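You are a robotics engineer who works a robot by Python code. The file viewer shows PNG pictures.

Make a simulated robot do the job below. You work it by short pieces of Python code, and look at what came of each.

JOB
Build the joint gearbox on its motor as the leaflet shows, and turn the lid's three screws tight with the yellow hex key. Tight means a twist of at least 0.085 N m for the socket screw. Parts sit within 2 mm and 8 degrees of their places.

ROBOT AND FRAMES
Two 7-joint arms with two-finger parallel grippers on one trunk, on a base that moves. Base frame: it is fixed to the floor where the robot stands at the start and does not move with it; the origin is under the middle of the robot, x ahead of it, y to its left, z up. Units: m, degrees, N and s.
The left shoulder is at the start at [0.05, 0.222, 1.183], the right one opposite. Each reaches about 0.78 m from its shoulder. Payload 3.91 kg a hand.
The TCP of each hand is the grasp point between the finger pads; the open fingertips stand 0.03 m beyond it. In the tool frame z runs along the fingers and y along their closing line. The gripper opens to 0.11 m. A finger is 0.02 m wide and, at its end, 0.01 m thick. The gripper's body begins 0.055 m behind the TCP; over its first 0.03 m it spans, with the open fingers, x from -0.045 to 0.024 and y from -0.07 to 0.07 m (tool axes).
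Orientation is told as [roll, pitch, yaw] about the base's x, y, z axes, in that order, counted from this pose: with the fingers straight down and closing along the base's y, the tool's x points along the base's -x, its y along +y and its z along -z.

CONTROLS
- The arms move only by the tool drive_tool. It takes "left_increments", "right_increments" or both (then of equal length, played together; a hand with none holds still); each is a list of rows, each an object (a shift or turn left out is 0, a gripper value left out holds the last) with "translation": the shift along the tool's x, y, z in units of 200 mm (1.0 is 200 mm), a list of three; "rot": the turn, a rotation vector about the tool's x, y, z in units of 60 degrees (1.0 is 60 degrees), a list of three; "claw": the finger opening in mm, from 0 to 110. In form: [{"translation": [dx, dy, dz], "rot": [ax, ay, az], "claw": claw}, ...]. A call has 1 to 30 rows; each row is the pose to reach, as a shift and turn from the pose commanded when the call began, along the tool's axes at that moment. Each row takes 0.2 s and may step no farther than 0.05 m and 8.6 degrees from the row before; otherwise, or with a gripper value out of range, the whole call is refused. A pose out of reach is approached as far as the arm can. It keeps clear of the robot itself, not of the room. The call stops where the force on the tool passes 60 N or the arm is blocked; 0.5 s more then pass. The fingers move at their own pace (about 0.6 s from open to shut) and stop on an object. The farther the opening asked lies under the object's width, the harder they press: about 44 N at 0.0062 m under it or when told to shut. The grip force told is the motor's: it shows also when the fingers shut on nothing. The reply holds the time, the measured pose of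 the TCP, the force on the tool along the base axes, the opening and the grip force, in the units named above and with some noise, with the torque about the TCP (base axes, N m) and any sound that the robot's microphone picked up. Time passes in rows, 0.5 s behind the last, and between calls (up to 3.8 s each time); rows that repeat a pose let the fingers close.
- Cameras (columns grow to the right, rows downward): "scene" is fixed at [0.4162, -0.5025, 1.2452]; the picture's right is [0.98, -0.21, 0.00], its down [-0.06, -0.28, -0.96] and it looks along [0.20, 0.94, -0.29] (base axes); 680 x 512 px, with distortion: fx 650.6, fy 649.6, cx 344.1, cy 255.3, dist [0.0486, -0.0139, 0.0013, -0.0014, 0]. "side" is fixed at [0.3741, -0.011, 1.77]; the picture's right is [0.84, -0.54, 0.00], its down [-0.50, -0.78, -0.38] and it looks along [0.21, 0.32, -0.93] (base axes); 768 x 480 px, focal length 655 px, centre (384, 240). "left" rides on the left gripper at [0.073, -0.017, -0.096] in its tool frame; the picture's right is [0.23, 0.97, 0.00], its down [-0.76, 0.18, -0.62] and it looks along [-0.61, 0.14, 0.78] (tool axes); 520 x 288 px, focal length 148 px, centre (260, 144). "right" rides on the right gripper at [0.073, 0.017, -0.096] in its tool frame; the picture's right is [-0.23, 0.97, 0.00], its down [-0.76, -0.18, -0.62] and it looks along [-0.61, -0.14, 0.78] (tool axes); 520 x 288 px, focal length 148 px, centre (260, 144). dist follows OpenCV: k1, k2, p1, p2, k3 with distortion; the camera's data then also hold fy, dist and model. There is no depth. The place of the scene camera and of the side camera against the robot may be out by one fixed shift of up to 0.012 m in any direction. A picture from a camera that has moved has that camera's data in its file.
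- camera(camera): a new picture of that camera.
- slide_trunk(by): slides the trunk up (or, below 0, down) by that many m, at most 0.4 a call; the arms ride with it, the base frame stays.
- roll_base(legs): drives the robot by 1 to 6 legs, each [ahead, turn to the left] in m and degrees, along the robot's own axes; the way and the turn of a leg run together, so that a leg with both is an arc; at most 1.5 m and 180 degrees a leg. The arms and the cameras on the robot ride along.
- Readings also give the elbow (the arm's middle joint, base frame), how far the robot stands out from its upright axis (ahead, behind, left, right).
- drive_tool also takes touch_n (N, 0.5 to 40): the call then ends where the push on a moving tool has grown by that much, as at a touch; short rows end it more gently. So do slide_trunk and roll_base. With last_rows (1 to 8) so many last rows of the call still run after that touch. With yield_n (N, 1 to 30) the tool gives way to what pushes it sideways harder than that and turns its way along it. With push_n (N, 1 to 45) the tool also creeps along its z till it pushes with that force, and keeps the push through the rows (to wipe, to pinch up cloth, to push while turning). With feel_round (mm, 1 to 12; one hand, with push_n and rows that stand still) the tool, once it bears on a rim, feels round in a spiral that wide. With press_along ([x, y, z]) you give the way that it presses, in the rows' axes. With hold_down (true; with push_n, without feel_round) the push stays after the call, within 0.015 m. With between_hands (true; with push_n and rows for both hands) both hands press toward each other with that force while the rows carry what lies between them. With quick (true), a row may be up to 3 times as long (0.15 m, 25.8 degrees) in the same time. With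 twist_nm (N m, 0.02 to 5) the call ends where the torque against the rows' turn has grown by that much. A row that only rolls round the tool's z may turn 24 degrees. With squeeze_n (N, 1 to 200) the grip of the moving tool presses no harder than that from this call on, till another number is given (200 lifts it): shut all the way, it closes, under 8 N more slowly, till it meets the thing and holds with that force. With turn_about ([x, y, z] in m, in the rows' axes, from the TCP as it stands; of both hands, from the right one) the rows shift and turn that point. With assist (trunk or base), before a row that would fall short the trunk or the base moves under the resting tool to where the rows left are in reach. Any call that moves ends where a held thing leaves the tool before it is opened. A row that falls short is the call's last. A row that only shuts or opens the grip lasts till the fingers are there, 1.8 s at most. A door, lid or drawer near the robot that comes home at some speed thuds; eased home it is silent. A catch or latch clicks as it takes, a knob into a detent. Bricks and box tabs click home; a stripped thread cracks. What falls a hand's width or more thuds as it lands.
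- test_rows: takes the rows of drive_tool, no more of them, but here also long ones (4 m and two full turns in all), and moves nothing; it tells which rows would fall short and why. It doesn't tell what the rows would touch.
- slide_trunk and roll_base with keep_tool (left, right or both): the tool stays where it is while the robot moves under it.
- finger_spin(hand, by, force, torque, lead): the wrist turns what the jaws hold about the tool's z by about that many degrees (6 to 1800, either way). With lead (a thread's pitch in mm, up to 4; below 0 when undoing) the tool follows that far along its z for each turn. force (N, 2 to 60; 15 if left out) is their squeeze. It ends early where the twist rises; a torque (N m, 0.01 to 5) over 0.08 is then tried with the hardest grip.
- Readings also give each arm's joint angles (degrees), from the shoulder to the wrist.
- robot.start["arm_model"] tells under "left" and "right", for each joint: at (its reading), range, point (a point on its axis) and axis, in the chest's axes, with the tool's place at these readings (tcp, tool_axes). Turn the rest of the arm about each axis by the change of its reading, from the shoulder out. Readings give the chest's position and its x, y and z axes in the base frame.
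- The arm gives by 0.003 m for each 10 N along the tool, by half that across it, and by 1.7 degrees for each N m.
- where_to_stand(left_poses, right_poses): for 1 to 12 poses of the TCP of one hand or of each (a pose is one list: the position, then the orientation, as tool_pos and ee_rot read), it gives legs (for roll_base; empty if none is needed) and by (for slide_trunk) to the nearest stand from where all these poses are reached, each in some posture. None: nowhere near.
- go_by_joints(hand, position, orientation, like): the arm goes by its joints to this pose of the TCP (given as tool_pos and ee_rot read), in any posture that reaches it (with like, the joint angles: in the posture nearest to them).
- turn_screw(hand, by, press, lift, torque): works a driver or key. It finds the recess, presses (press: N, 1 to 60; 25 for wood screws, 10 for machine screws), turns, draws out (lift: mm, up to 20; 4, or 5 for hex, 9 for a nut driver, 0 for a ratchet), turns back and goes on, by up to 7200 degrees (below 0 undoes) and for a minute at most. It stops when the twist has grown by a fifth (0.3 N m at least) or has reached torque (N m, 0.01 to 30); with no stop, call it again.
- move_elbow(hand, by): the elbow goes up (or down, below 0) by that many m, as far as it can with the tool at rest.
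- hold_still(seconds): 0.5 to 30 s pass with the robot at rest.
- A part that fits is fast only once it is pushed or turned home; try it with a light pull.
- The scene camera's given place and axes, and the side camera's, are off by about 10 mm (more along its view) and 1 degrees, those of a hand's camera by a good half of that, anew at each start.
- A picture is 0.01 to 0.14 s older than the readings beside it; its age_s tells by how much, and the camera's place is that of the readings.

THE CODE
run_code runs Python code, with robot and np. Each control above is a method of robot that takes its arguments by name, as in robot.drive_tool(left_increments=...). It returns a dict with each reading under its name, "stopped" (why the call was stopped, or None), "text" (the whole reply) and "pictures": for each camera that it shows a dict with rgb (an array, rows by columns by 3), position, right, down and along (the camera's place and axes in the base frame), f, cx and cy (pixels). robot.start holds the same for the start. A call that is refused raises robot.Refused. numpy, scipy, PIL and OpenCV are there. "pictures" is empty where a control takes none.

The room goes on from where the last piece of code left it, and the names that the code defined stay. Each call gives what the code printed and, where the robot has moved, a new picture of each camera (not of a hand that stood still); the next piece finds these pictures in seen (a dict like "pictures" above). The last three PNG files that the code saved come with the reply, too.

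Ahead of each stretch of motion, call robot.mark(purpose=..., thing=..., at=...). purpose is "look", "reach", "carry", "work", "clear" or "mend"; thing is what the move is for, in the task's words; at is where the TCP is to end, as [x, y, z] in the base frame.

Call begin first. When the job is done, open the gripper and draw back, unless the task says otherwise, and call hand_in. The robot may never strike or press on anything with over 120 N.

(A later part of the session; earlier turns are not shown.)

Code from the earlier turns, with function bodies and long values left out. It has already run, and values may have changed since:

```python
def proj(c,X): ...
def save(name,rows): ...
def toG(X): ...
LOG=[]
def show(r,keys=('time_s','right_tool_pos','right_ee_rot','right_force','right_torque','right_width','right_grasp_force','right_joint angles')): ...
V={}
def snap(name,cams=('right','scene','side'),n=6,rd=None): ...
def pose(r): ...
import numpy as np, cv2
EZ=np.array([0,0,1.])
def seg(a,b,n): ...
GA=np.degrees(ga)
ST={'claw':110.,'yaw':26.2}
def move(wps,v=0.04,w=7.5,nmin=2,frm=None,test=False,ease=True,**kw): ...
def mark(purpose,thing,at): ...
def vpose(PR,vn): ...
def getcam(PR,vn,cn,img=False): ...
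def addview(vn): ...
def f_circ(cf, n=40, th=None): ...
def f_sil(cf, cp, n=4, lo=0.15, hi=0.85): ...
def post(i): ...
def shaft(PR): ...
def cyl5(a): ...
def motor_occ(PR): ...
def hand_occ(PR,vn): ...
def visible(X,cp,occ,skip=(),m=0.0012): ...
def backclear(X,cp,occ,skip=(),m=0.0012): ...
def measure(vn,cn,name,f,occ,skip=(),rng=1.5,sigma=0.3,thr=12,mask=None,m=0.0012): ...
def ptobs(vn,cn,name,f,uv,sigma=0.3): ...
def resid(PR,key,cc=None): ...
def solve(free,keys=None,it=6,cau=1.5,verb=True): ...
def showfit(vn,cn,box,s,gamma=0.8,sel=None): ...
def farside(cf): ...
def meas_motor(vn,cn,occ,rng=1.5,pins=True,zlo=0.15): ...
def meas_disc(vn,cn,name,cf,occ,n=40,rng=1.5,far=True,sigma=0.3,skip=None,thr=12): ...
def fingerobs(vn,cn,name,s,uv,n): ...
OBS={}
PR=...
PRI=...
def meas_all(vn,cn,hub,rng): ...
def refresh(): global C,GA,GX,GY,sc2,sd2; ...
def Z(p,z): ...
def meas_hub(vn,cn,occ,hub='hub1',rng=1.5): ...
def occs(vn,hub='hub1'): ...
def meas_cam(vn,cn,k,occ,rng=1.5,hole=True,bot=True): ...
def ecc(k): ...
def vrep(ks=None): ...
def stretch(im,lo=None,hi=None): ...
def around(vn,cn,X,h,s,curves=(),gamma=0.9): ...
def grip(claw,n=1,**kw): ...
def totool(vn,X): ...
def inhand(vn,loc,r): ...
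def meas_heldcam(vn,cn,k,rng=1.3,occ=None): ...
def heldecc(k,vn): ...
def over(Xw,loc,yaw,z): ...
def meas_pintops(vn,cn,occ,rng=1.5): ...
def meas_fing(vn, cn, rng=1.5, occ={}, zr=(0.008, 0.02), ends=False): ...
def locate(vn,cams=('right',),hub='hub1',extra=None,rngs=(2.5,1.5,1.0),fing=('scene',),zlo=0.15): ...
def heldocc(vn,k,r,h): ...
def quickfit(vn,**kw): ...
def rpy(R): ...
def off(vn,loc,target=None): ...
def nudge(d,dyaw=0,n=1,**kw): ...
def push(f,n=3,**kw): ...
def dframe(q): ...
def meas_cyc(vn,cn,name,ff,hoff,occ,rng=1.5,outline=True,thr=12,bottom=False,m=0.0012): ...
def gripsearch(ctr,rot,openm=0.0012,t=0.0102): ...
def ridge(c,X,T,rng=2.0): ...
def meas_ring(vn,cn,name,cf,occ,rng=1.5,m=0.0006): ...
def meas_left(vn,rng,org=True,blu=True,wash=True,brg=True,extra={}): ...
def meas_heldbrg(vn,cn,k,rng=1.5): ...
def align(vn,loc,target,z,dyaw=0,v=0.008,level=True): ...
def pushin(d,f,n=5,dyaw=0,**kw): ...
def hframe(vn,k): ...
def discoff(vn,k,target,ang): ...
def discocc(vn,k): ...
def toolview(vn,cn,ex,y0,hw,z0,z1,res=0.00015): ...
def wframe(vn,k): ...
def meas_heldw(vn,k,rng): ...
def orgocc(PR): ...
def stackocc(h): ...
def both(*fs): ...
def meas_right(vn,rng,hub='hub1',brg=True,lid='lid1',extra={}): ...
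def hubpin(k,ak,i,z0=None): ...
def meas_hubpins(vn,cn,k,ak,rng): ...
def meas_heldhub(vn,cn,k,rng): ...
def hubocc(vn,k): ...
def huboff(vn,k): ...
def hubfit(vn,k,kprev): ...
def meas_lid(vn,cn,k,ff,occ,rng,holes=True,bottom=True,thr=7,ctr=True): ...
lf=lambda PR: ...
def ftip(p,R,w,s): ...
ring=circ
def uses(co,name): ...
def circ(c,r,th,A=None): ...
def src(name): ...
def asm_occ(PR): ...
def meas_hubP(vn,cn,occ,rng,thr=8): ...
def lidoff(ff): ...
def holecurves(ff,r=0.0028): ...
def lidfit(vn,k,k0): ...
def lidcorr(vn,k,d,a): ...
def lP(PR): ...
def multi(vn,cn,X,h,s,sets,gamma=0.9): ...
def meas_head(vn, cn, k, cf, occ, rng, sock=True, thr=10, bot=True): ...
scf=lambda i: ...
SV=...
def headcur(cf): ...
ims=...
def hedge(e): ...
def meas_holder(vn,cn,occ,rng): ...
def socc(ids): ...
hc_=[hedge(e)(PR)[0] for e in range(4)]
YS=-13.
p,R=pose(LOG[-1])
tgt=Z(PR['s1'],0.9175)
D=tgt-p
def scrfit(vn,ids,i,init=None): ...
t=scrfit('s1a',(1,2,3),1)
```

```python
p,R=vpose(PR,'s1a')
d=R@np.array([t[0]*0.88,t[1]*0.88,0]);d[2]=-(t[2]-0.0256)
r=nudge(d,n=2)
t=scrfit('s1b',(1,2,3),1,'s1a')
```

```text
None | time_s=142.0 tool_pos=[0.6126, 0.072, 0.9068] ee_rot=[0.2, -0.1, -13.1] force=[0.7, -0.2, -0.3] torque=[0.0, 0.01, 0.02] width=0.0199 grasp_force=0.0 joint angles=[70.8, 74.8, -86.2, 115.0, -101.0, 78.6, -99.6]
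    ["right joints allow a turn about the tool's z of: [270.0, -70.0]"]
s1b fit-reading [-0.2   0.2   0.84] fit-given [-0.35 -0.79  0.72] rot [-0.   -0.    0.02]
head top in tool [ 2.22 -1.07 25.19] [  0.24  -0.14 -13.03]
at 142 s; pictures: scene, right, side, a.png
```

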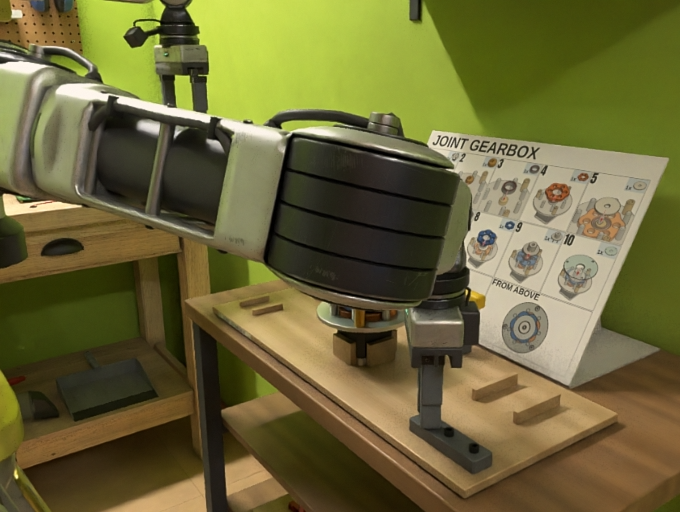

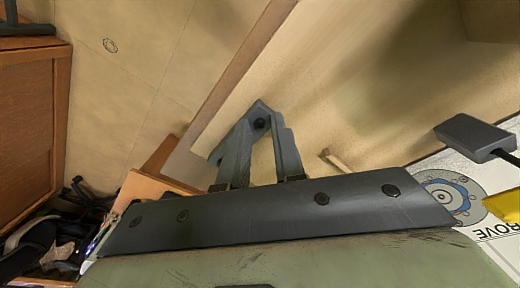

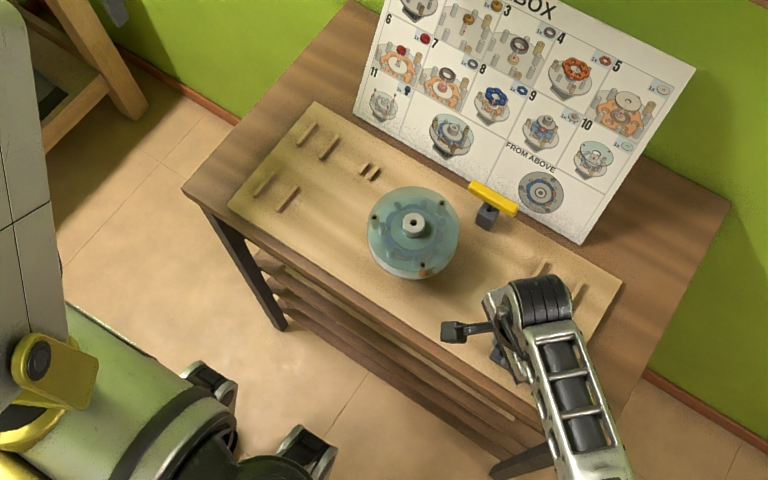

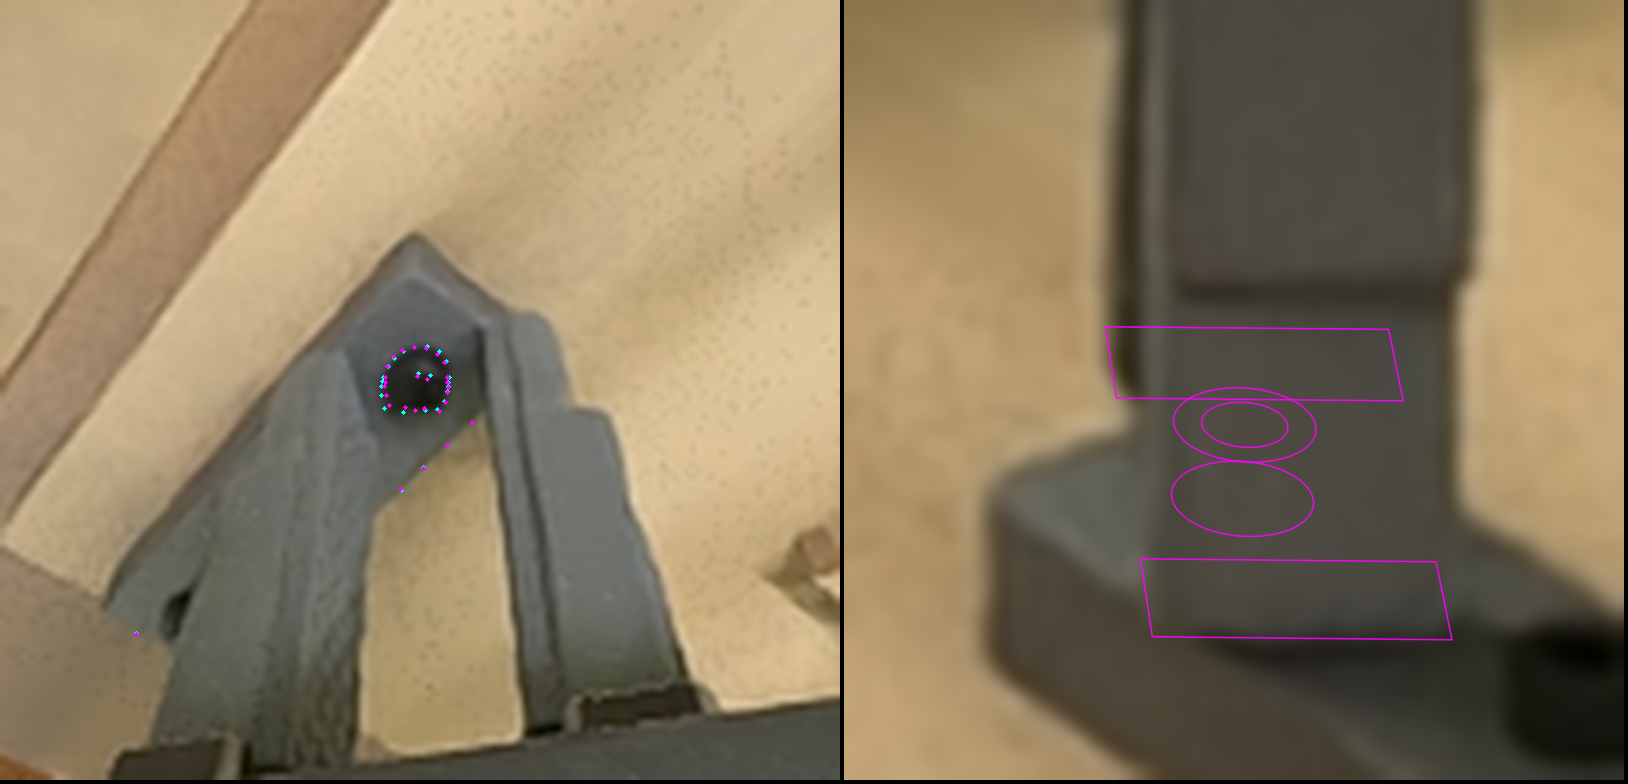

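```python
p,R=vpose(PR,'s1b')
d=R@np.array([t[0]*0.85,t[1]*0.8,0]);d[2]=0.0001
r=nudge(d,n=1)
t=scrfit('s1c',(1,2,3),1,'s1b')
```

```text
None | time_s=142.5 tool_pos=[0.61, 0.0709, 0.9072] ee_rot=[0.2, -0.1, -13.2] force=[-0.8, 0.7, 0.5] torque=[0.02, 0.0, 0.01] width=0.0199 grasp_force=0.1 joint angles=[70.6, 75.2, -86.2, 115.5, -101.1, 78.5, -99.3]
    ["right joints allow a turn about the tool's z of: [270.0, -70.0]"]
s1c fit-reading [-0.16  0.35  0.46] fit-given [-1.75 -0.35  1.53] rot [-0.   -0.01  0.03]
head top in tool [-0.06  0.45 25.22] [  0.17  -0.14 -13.26]
at 143 s; pictures: scene, side, a.png
```

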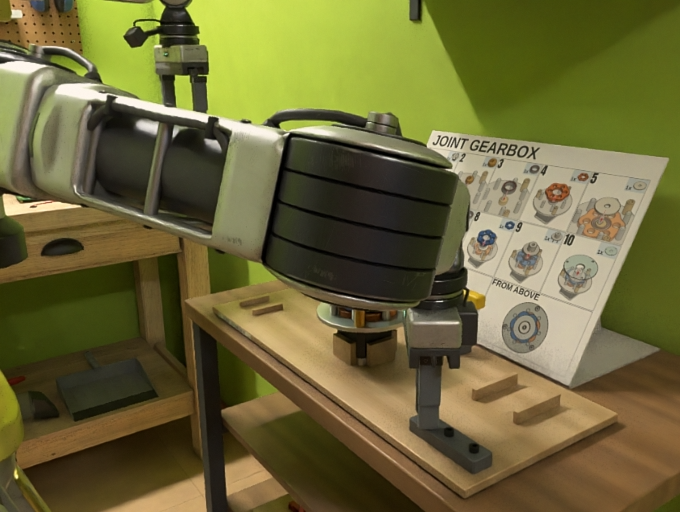

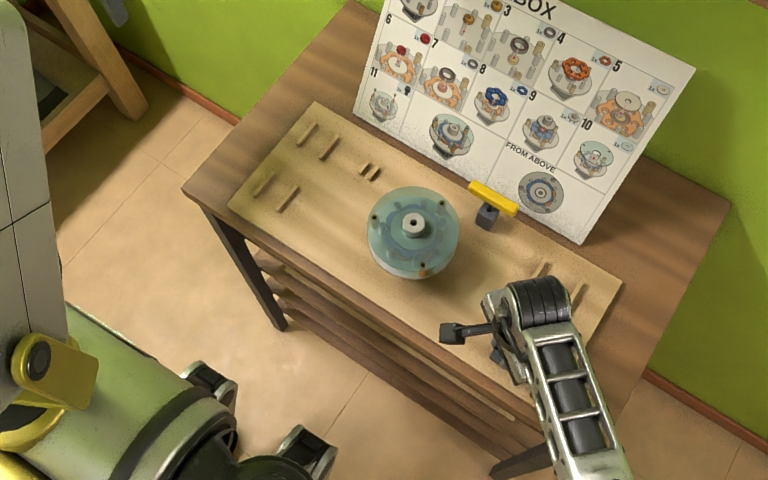

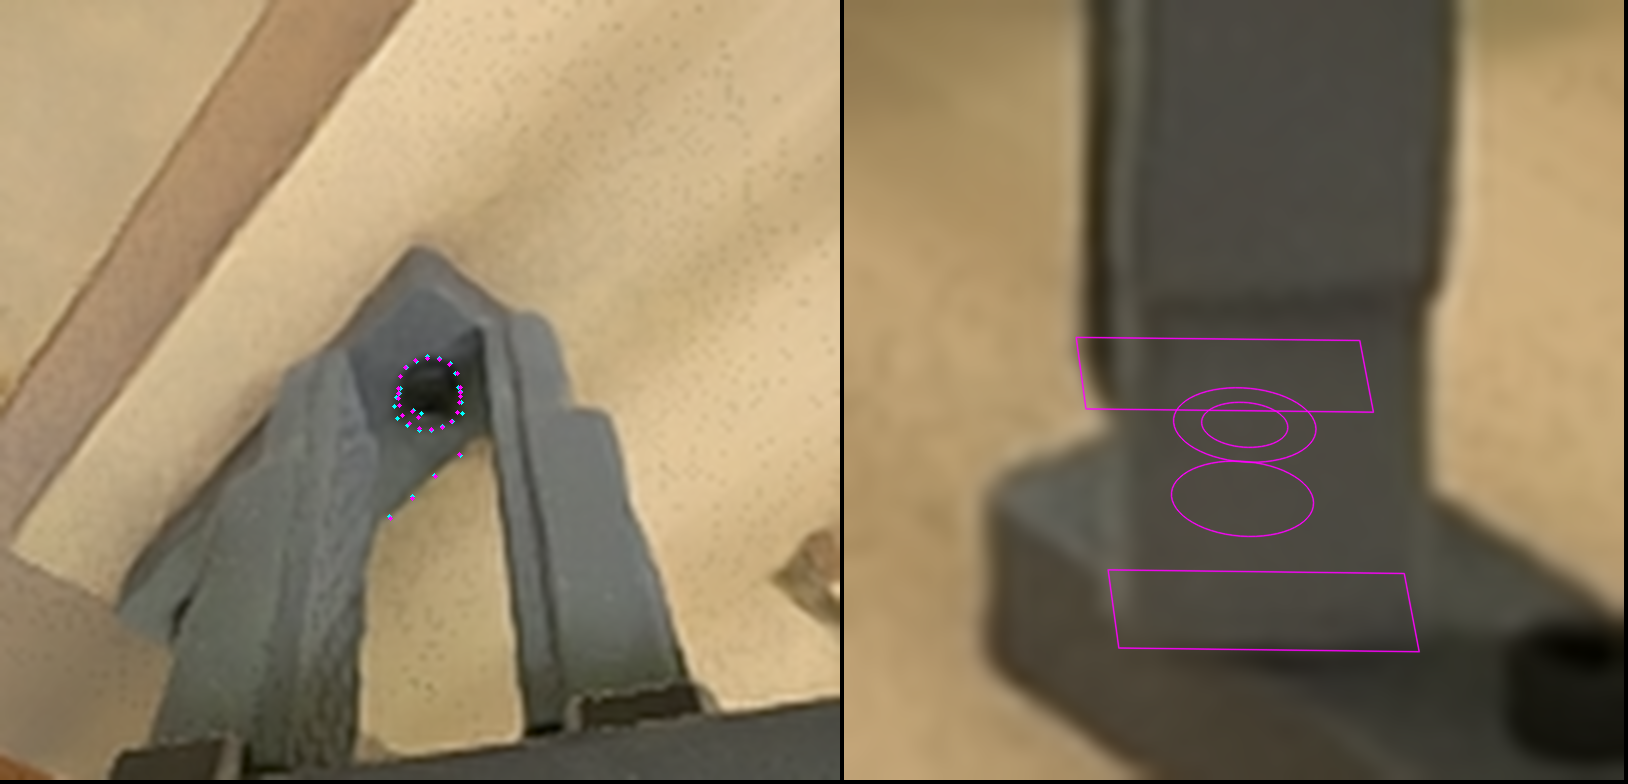

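```python
r=grip(0,squeeze_n=25)
assert 0.007<r['right_width']<0.0115
p,R=pose(LOG[-1])
def hole(i): return np.r_[post(i)(PR)[0],PR['lidP'][2]]
tgt=Z(hole(1),1.004)
mark('carry','screw',Z(tgt,0.992))
D=tgt-p
r=move([(Z(p,0.925),YS),(Z(p+D*0.03,0.955),YS),(Z(p+D*0.3,1.015),YS),(Z(p+D*0.8,1.028),YS),(Z(p+D*0.99,1.016),YS),(tgt,YS)],v=0.03)
vn='s1d';snap(vn);addview(vn)
X=hole(1)+[0,0,0.01]
save('a.png',[[around(vn,'right',X,30,12,gamma=0.6),around(vn,'scene',X,24,15,gamma=0.7)]])
```

```text
None | time_s=143.3 tool_pos=[0.61, 0.0708, 0.9071] ee_rot=[0.2, -0.1, -13.2] force=[-0.5, -0.1, -0.2] torque=[0.01, 0.01, 0.01] width=0.0091 grasp_force=23.7 joint angles=[70.6, 75.2, -86.2, 115.5, -101.1, 78.5, -99.3]
    ["right joints allow a turn about the tool's z of: [270.0, -70.0]"]
None | time_s=146.3 tool_pos=[0.5544, 0.3106, 1.0013] ee_rot=[0.0, -0.2, -12.8] force=[-1.2, 0.4, 0.1] torque=[0.0, 0.01, 0.01] width=0.009 grasp_force=23.1 joint angles=[86.5, 31.5, -83.6, 104.0, -91.9, 95.1, -68.8]
    ["right joints allow a turn about the tool's z of: [240.0, -100.0]"]
at 146 s; pictures: scene, right, side, a.png
```

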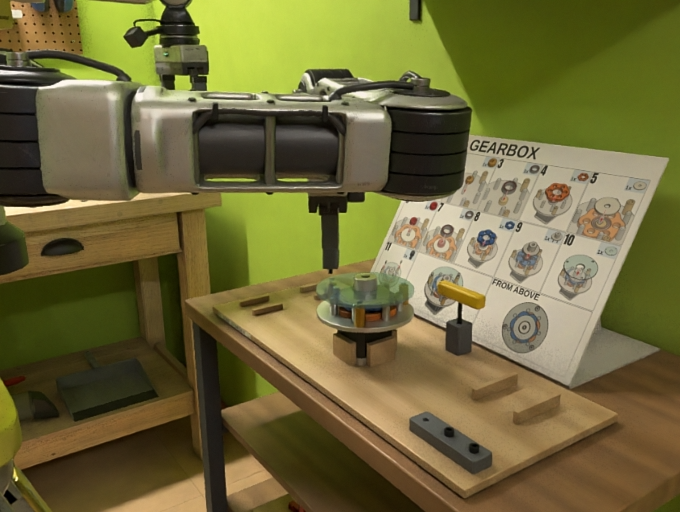

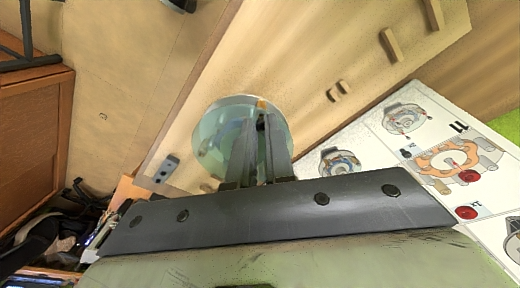

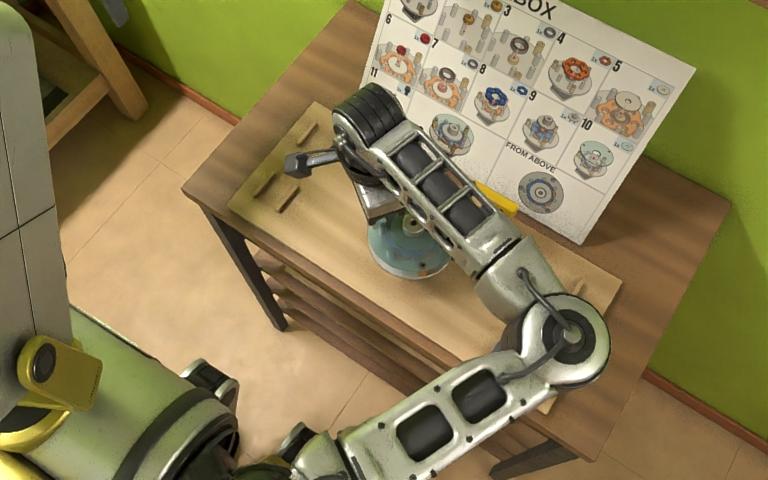

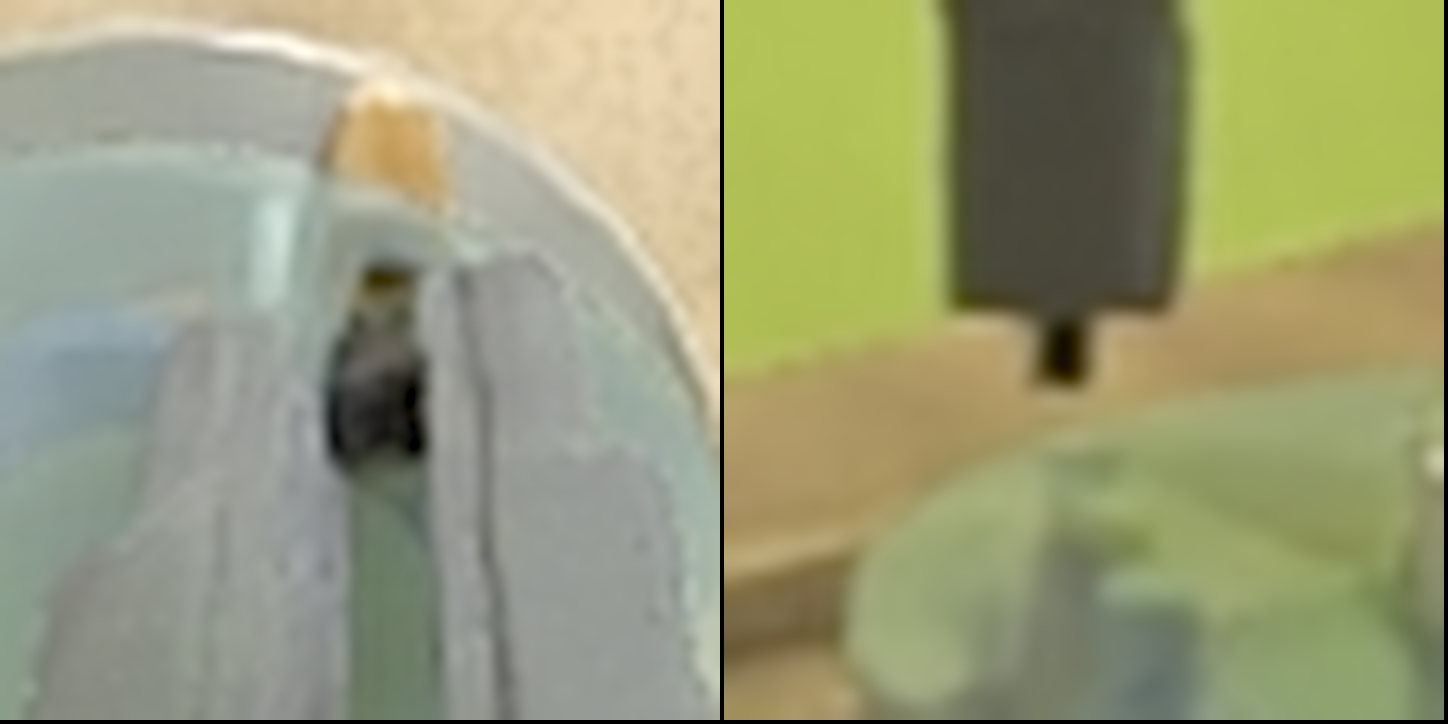

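```python
PR['shank']=np.array([0.0025,0.0155])  # shank radius, length from head top
PRI['shank']=(PR['shank'].copy(),np.array([.0005,.003]))
def scr_axis(vn,k):
    # PR[k]=(x,y,z of head top in tool, slope x, slope y)
    def f(PR,s):
        p,R=vpose(PR,vn);q=PR[k];return p+R@np.array([q[0]+q[3]*s,q[1]+q[4]*s,q[2]+s])
    return f
def meas_heldscrew(vn,k,rng,cams=('scene',)):
    ax=scr_axis(vn,k);o=hand_occ(PR,vn)
    for cn in cams:
        cp=getcam(PR,vn,cn)['position'];d=ax(PR,0.01)-cp;d[2]=0;d/=np.linalg.norm(d);nn=np.array([-d[1],d[0],0])
        def f(PR,nn=nn):
            ss=np.linspace(0.008,PR['shank'][1]-0.0012,7)
            return np.array([ax(PR,s)+sg*nn*PR['shank'][0] for sg in (1,-1) for s in ss]),np.tile(EZ,(14,1))
        measure(vn,cn,'shk',f,o,(),rng,0.25,12,m=0.0008)
        def g(PR,nn=nn,d=d):
            return np.array([ax(PR,PR['shank'][1])+nn*u-d*np.sqrt((PR['shank'][0]-.0004)**2-u*u) for u in (-.0008,0,.0008)]),np.tile(nn,(3,1))
        measure(vn,cn,'shkt',g,o,(),rng+0.7,0.3,12,m=0.0005)
def meas_fingtip(vn,cn,rng,occ={}):
    # bottom edge of the finger nearest to the camera
    p,R=vpose(PR,vn);cl=R.T@(getcam(PR,vn,cn)['position']-p);s=np.sign(cl[1]);w=V[vn]['r']['right_width']
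    def f(PR):
        p,R=vpose(PR,vn);y=s*((w+PR['fing'][0])/2+PR['fing'][2]-0.0005);xs=np.array([-.007,-.0055,.0055,.007])
        return p+np.c_[xs,np.full(4,y),np.full(4,PR['tipz'][0])]@R.T,np.tile(R[:,0],(4,1))
    measure(vn,cn,'ftb',f,occ,(),rng,0.35,12)
PR['tipz']=np.array([0.0297])
def meas_asm(vn,rng,extra={},cn='right'):
    occ=occs(vn,None);occ.update(asm_occ(PR));occ.update(extra)
    meas_motor(vn,cn,occ,rng,zlo=0.5);meas_pintops(vn,cn,occ,rng)
    for i in range(3): OBS.pop((vn,cn,'post%dh'%i),None)
    meas_hubP(vn,cn,occ,rng)
    cf=lambda PR:(np.r_[PR['motor'][:2],PR['plate'][0]-PR['plate'][2]],PR['plate'][1]);fs=farside(cf)
    measure(vn,cn,'plateb',f_circ(cf,72),occ,('plate',),rng,0.35,mask=lambda X,c:~fs(X,c))
    o2=hand_occ(PR,vn);o2['boss']=occ['boss'];o2.update(extra)
    meas_lid(vn,cn,'lid',lP,o2,rng,holes=False,ctr=False)
def placefit(vn,k,i,k0=None,new=True,init=None,shank=True,free=()):
    if new:
        snap(vn);addview(vn)
        if init: PR['v_'+vn]=PR['v_'+init].copy()
    PR[k]=np.array([0,0,0.0253,0,0.]) if k0 is None else PR[k0].copy()
    PRI[k]=(PR[k].copy(),np.array([.001,.0002,.0005,.02,.005]))
    for rng in (3,2,1.2,1.0):
        meas_asm(vn,rng);meas_fing(vn,'scene',rng,{'boss':asm_occ(PR)['boss']});meas_fingtip(vn,'scene',rng)
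        if shank: meas_heldscrew(vn,k,rng)
        solve(['v_'+vn,k]+list(free),verb=False)
    vrep([vn]);ax=scr_axis(vn,k);tip=ax(PR,PR['shank'][1]);d=tip-hole(i);p,R=vpose(PR,vn)
    print('screw in hand',np.round(PR[k][:3]*1e3,2),np.round(np.degrees(PR[k][3:]),1),'shank',np.round(PR['shank']*1e3,2),'rpy',rpy(R),'TCP',p.round(4))
    c,A=lP(PR);lh=holecurves(lP)[1][i]
    print('tip-post hole, tool xy',np.round((R.T@d)[:2]*1e3,2),'tip-lid hole',np.round((R.T@(tip-lh))[:2]*1e3,2),'above lid',round(d[2]*1e3,2))
    u=proj(getcam(PR,vn,'scene'),hole(i)+[0,0,.012])[0].round()
    save('a.png',[[showfit(vn,'right',(170,60,350,200),6),showfit(vn,'scene',(u[0]-22,u[1]-28,u[0]+22,u[1]+24),16)]])
    return d
d=placefit('s1d','hs1',1,new=False,free=['shank'])
```

```text
s1d fit-reading [-0.84 -0.38  1.09] fit-given [-1.61 -0.93  1.9 ] rot [-0.02 -0.03 -0.02]
screw in hand [ 0.35 -0.   25.29] [ 0.3 -0. ] shank [ 2.37 15.25] rpy [  0.12  -0.13 -12.64] TCP [0.5536 0.3102 1.0024]
tip-post hole, tool xy [2.47 0.49] tip-lid hole [2.03 0.39] above lid 8.11
at 146 s; pictures: a.png
```

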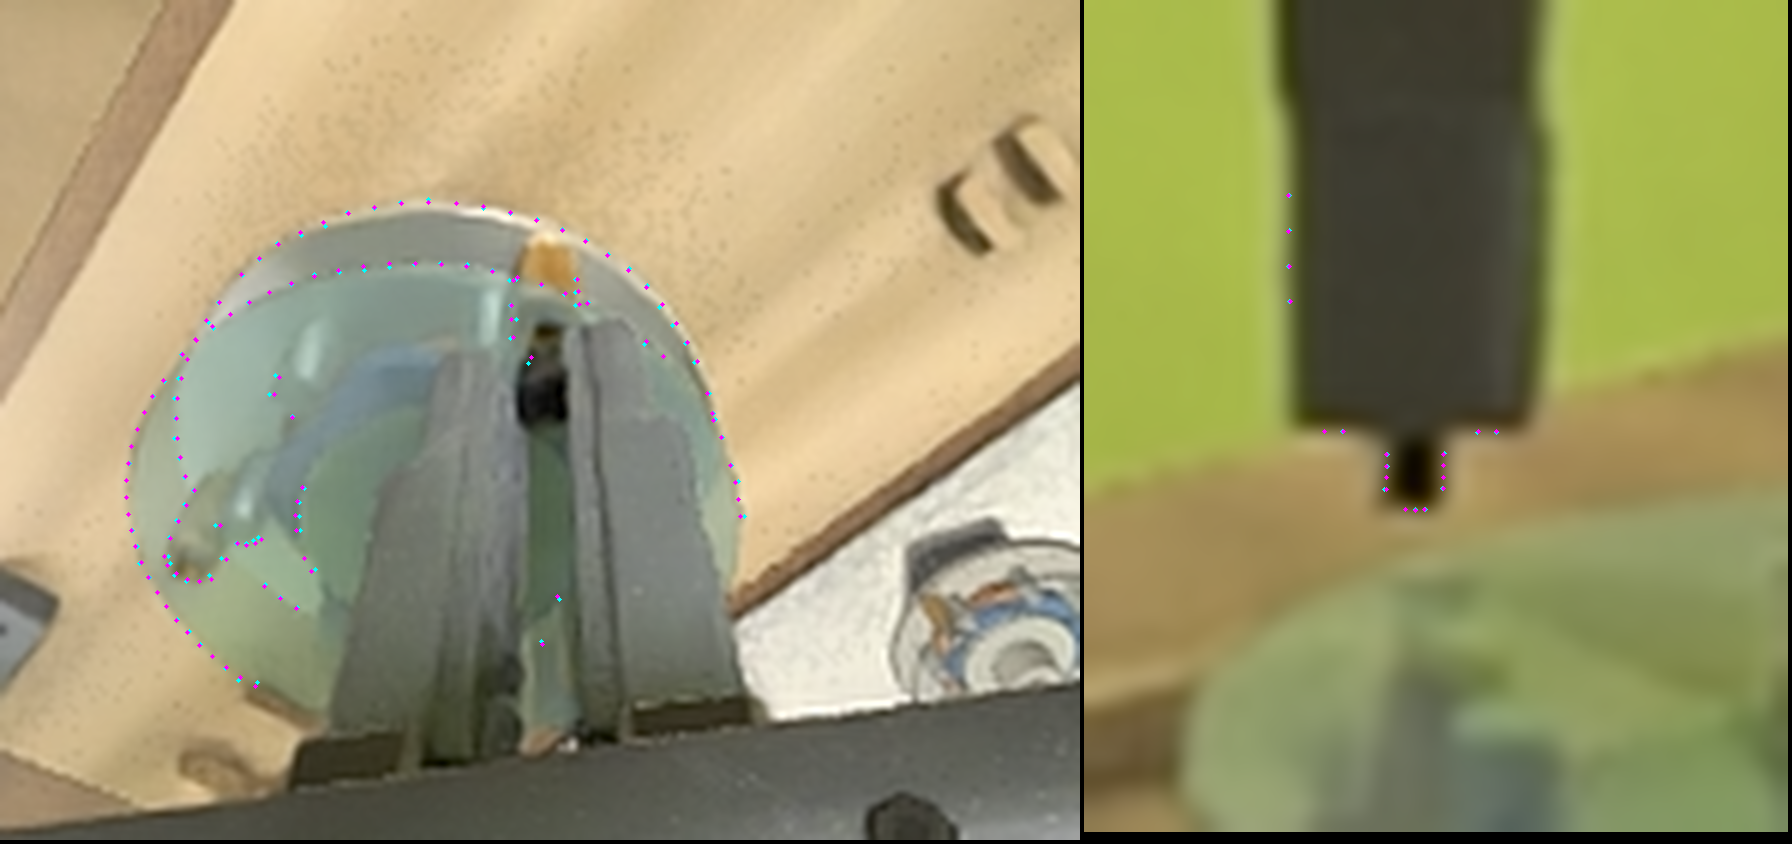

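```python
dd=-d*0.72;dd[2]=-(d[2]-0.002)
r=nudge(dd)
d=placefit('s1e','hs1e',1,k0='hs1',init='s1d')
```

```text
None | time_s=146.8 tool_pos=[0.5562, 0.3083, 0.9971] ee_rot=[0.0, -0.2, -12.8] force=[0.1, -0.5, -0.5] torque=[0.01, 0.0, 0.02] width=0.009 grasp_force=23.1 joint angles=[86.0, 31.9, -83.9, 104.0, -92.5, 94.6, -69.2]
    ["right joints allow a turn about the tool's z of: [240.0, -100.0]"]
s1e fit-reading [-1.12 -0.01 -0.06] fit-given [-2.1  -0.77  0.69] rot [ 0.   -0.01  0.01]
screw in hand [ 0.51 -0.03 25.79] [ 0.3 -0. ] shank [ 2.37 15.25] rpy [  0.16  -0.08 -12.72] TCP [0.5551 0.3083 0.997 ]
tip-post hole, tool xy [ 0.79 -1.08] tip-lid hole [ 0.35 -1.18] above lid 2.27
at 147 s; pictures: scene, right, side, a.png
```

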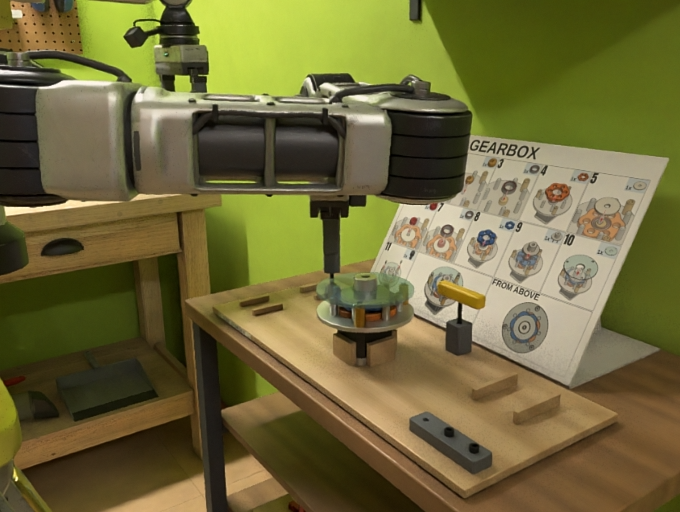

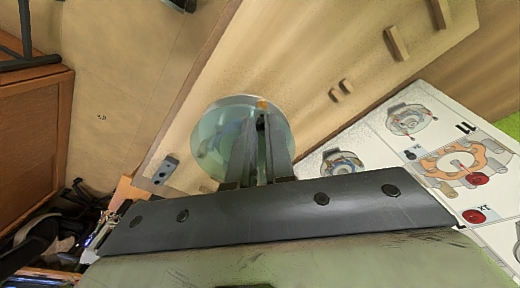

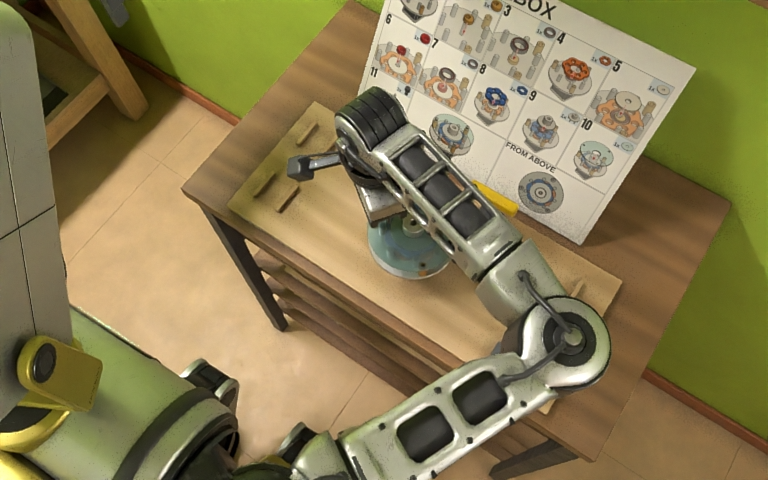

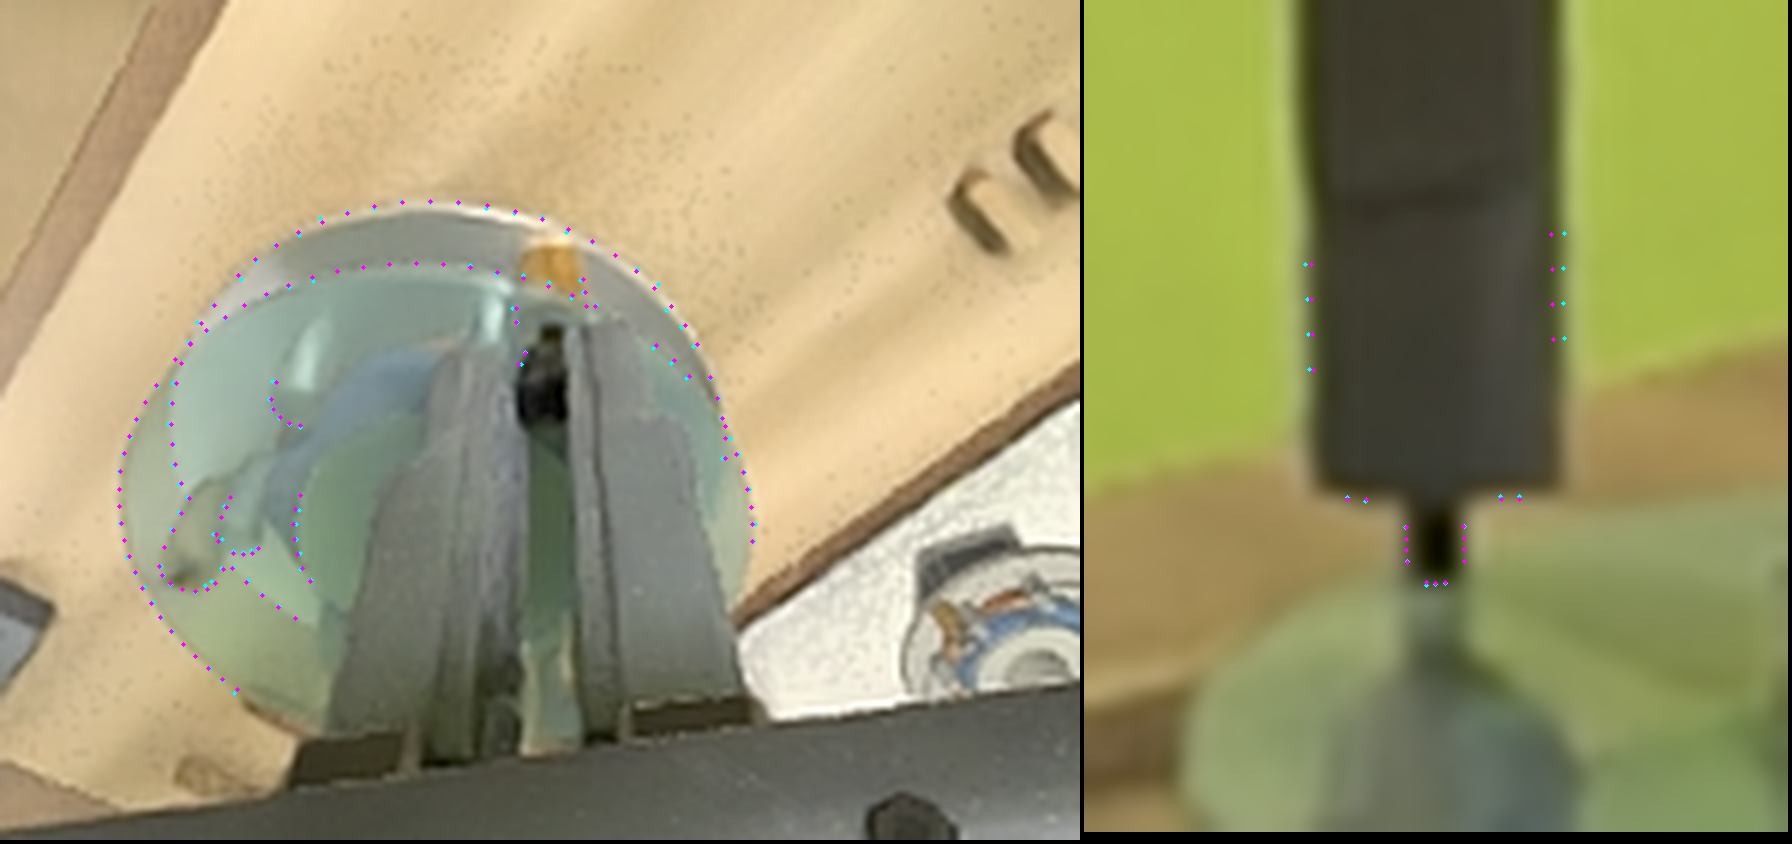

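```python
r=pushin(-d*0.75,4,n=6)
d=placefit('s1f','hs1f',1,k0='hs1e',init='s1e',shank=False)
X=hole(1)+[0,0,0.004]
save('b.png',[[around('s1f','right',X,30,12,gamma=0.6),around('s1f','scene',X,24,15,gamma=0.7)]])
```

```text
None | time_s=148.4 tool_pos=[0.5568, 0.309, 0.9899] ee_rot=[0.3, -0.3, -12.8] force=[0.9, 0.3, 6.2] torque=[-0.04, 0.01, 0.01] width=0.0088 grasp_force=22.6 joint angles=[85.2, 31.8, -84.4, 103.8, -93.5, 93.7, -69.4]
    ["right joints allow a turn about the tool's z of: [240.0, -100.0]"]
s1f fit-reading [-0.95  0.48  0.22] fit-given [-1.77 -0.86 -0.06] rot [ 0.   -0.03  0.02]
screw in hand [ 0.51 -0.03 25.79] [ 0.3 -0. ] shank [ 2.37 15.25] rpy [  0.38  -0.24 -12.62] TCP [0.5559 0.3095 0.9901]
tip-post hole, tool xy [0.21 0.37] tip-lid hole [-0.23  0.27] above lid -4.66
at 148 s; pictures: scene, right, side, a.png, b.png
```

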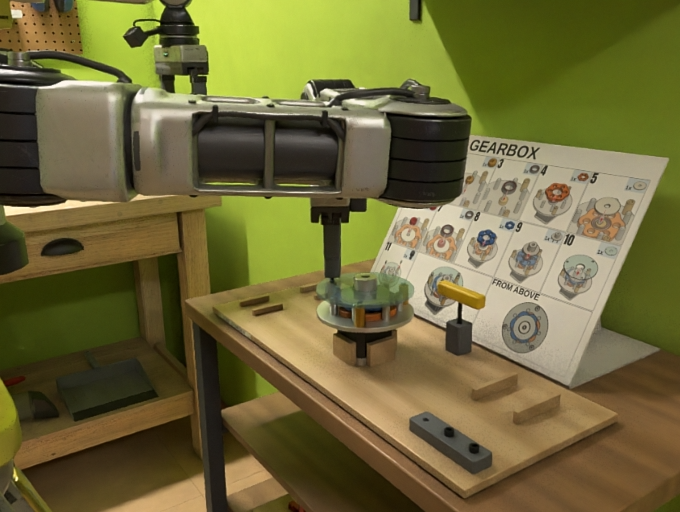

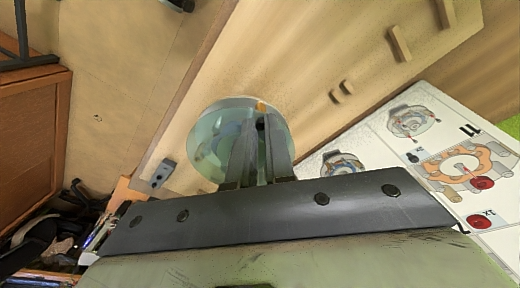

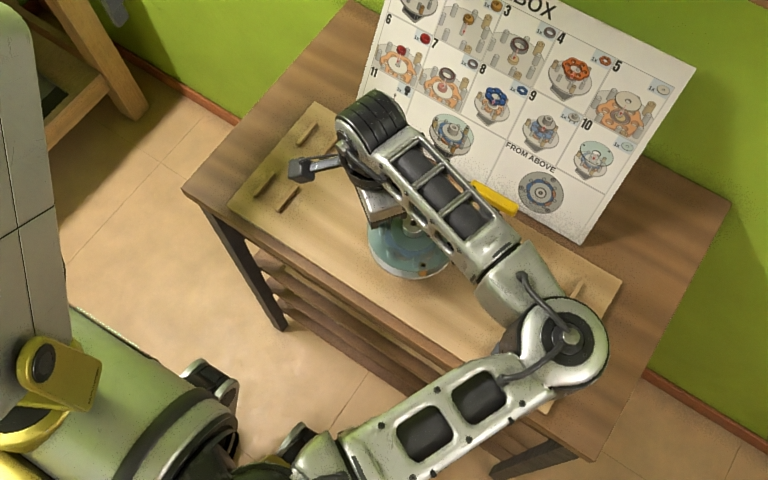

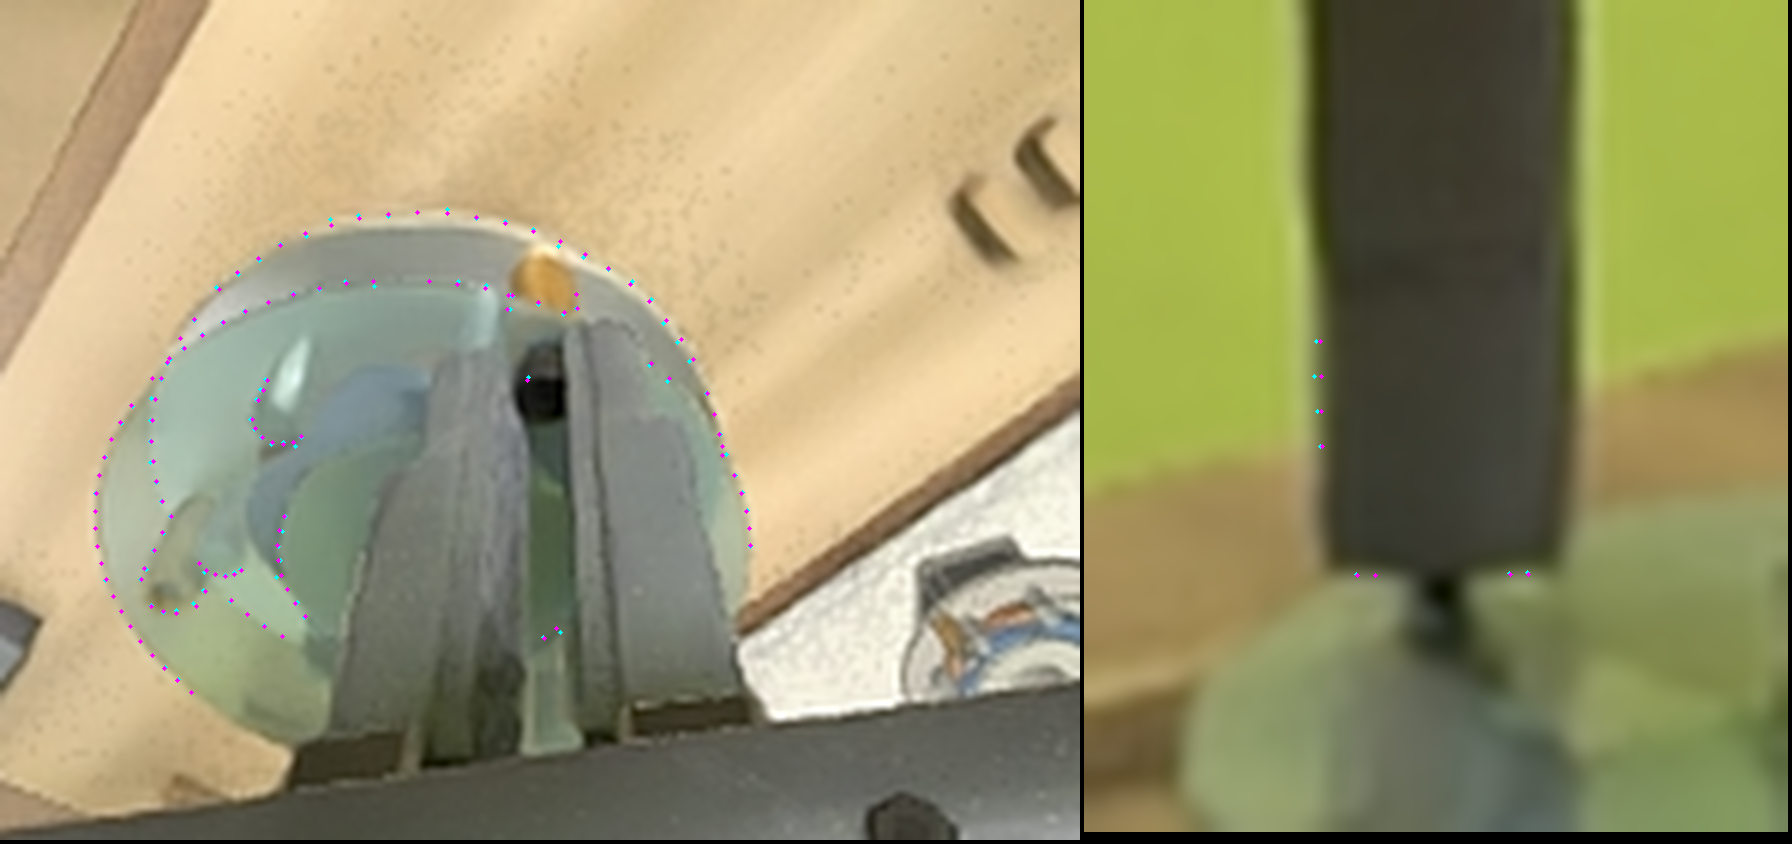

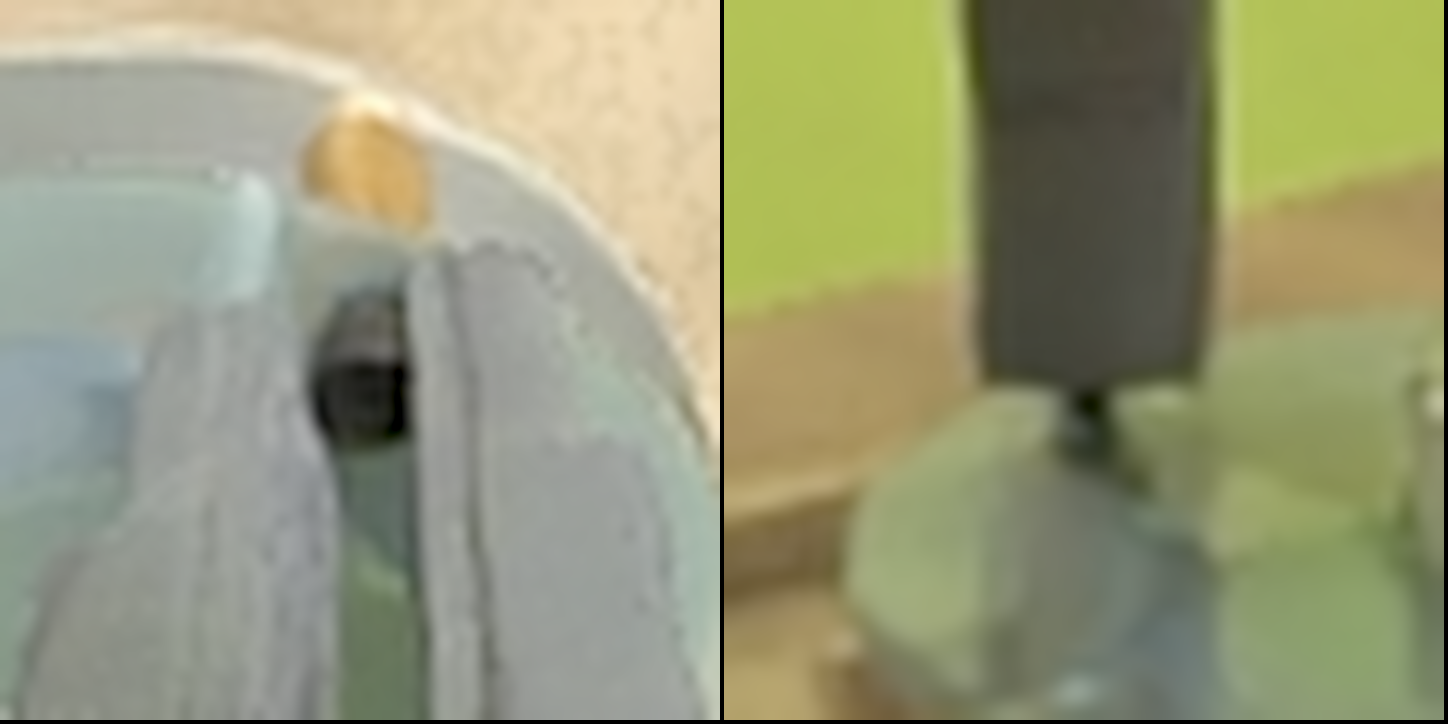

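```python
p,R=pose(LOG[-1])
mark('work','screw',p-[0,0,0.0015])
r=robot.finger_spin(hand='right',by=540,force=15,lead=1.0);LOG.append(r);show(r)
ST['claw']=r['right_width']*1e3;ST['yaw']=r['right_ee_rot'][2]
vn='s1g';snap(vn);addview(vn)
X=hole(1)+[0,0,0.004]
save('b.png',[[around(vn,'right',X,30,12,gamma=0.6),around(vn,'scene',X,24,15,gamma=0.7)]])
```

```text
None | time_s=174.5 tool_pos=[0.5557, 0.31, 0.9877] ee_rot=[0.2, -0.2, 166.9] force=[0.2, 0.1, -1.1] torque=[-0.01, 0.03, 0.01] width=0.0166 grasp_force=0.1 joint angles=[75.9, 30.0, -73.4, 103.4, -99.6, 102.0, 109.9]
    ['fingers rolled: 540.0', 'strokes: 4']
at 175 s; pictures: scene, right, side, b.png
```

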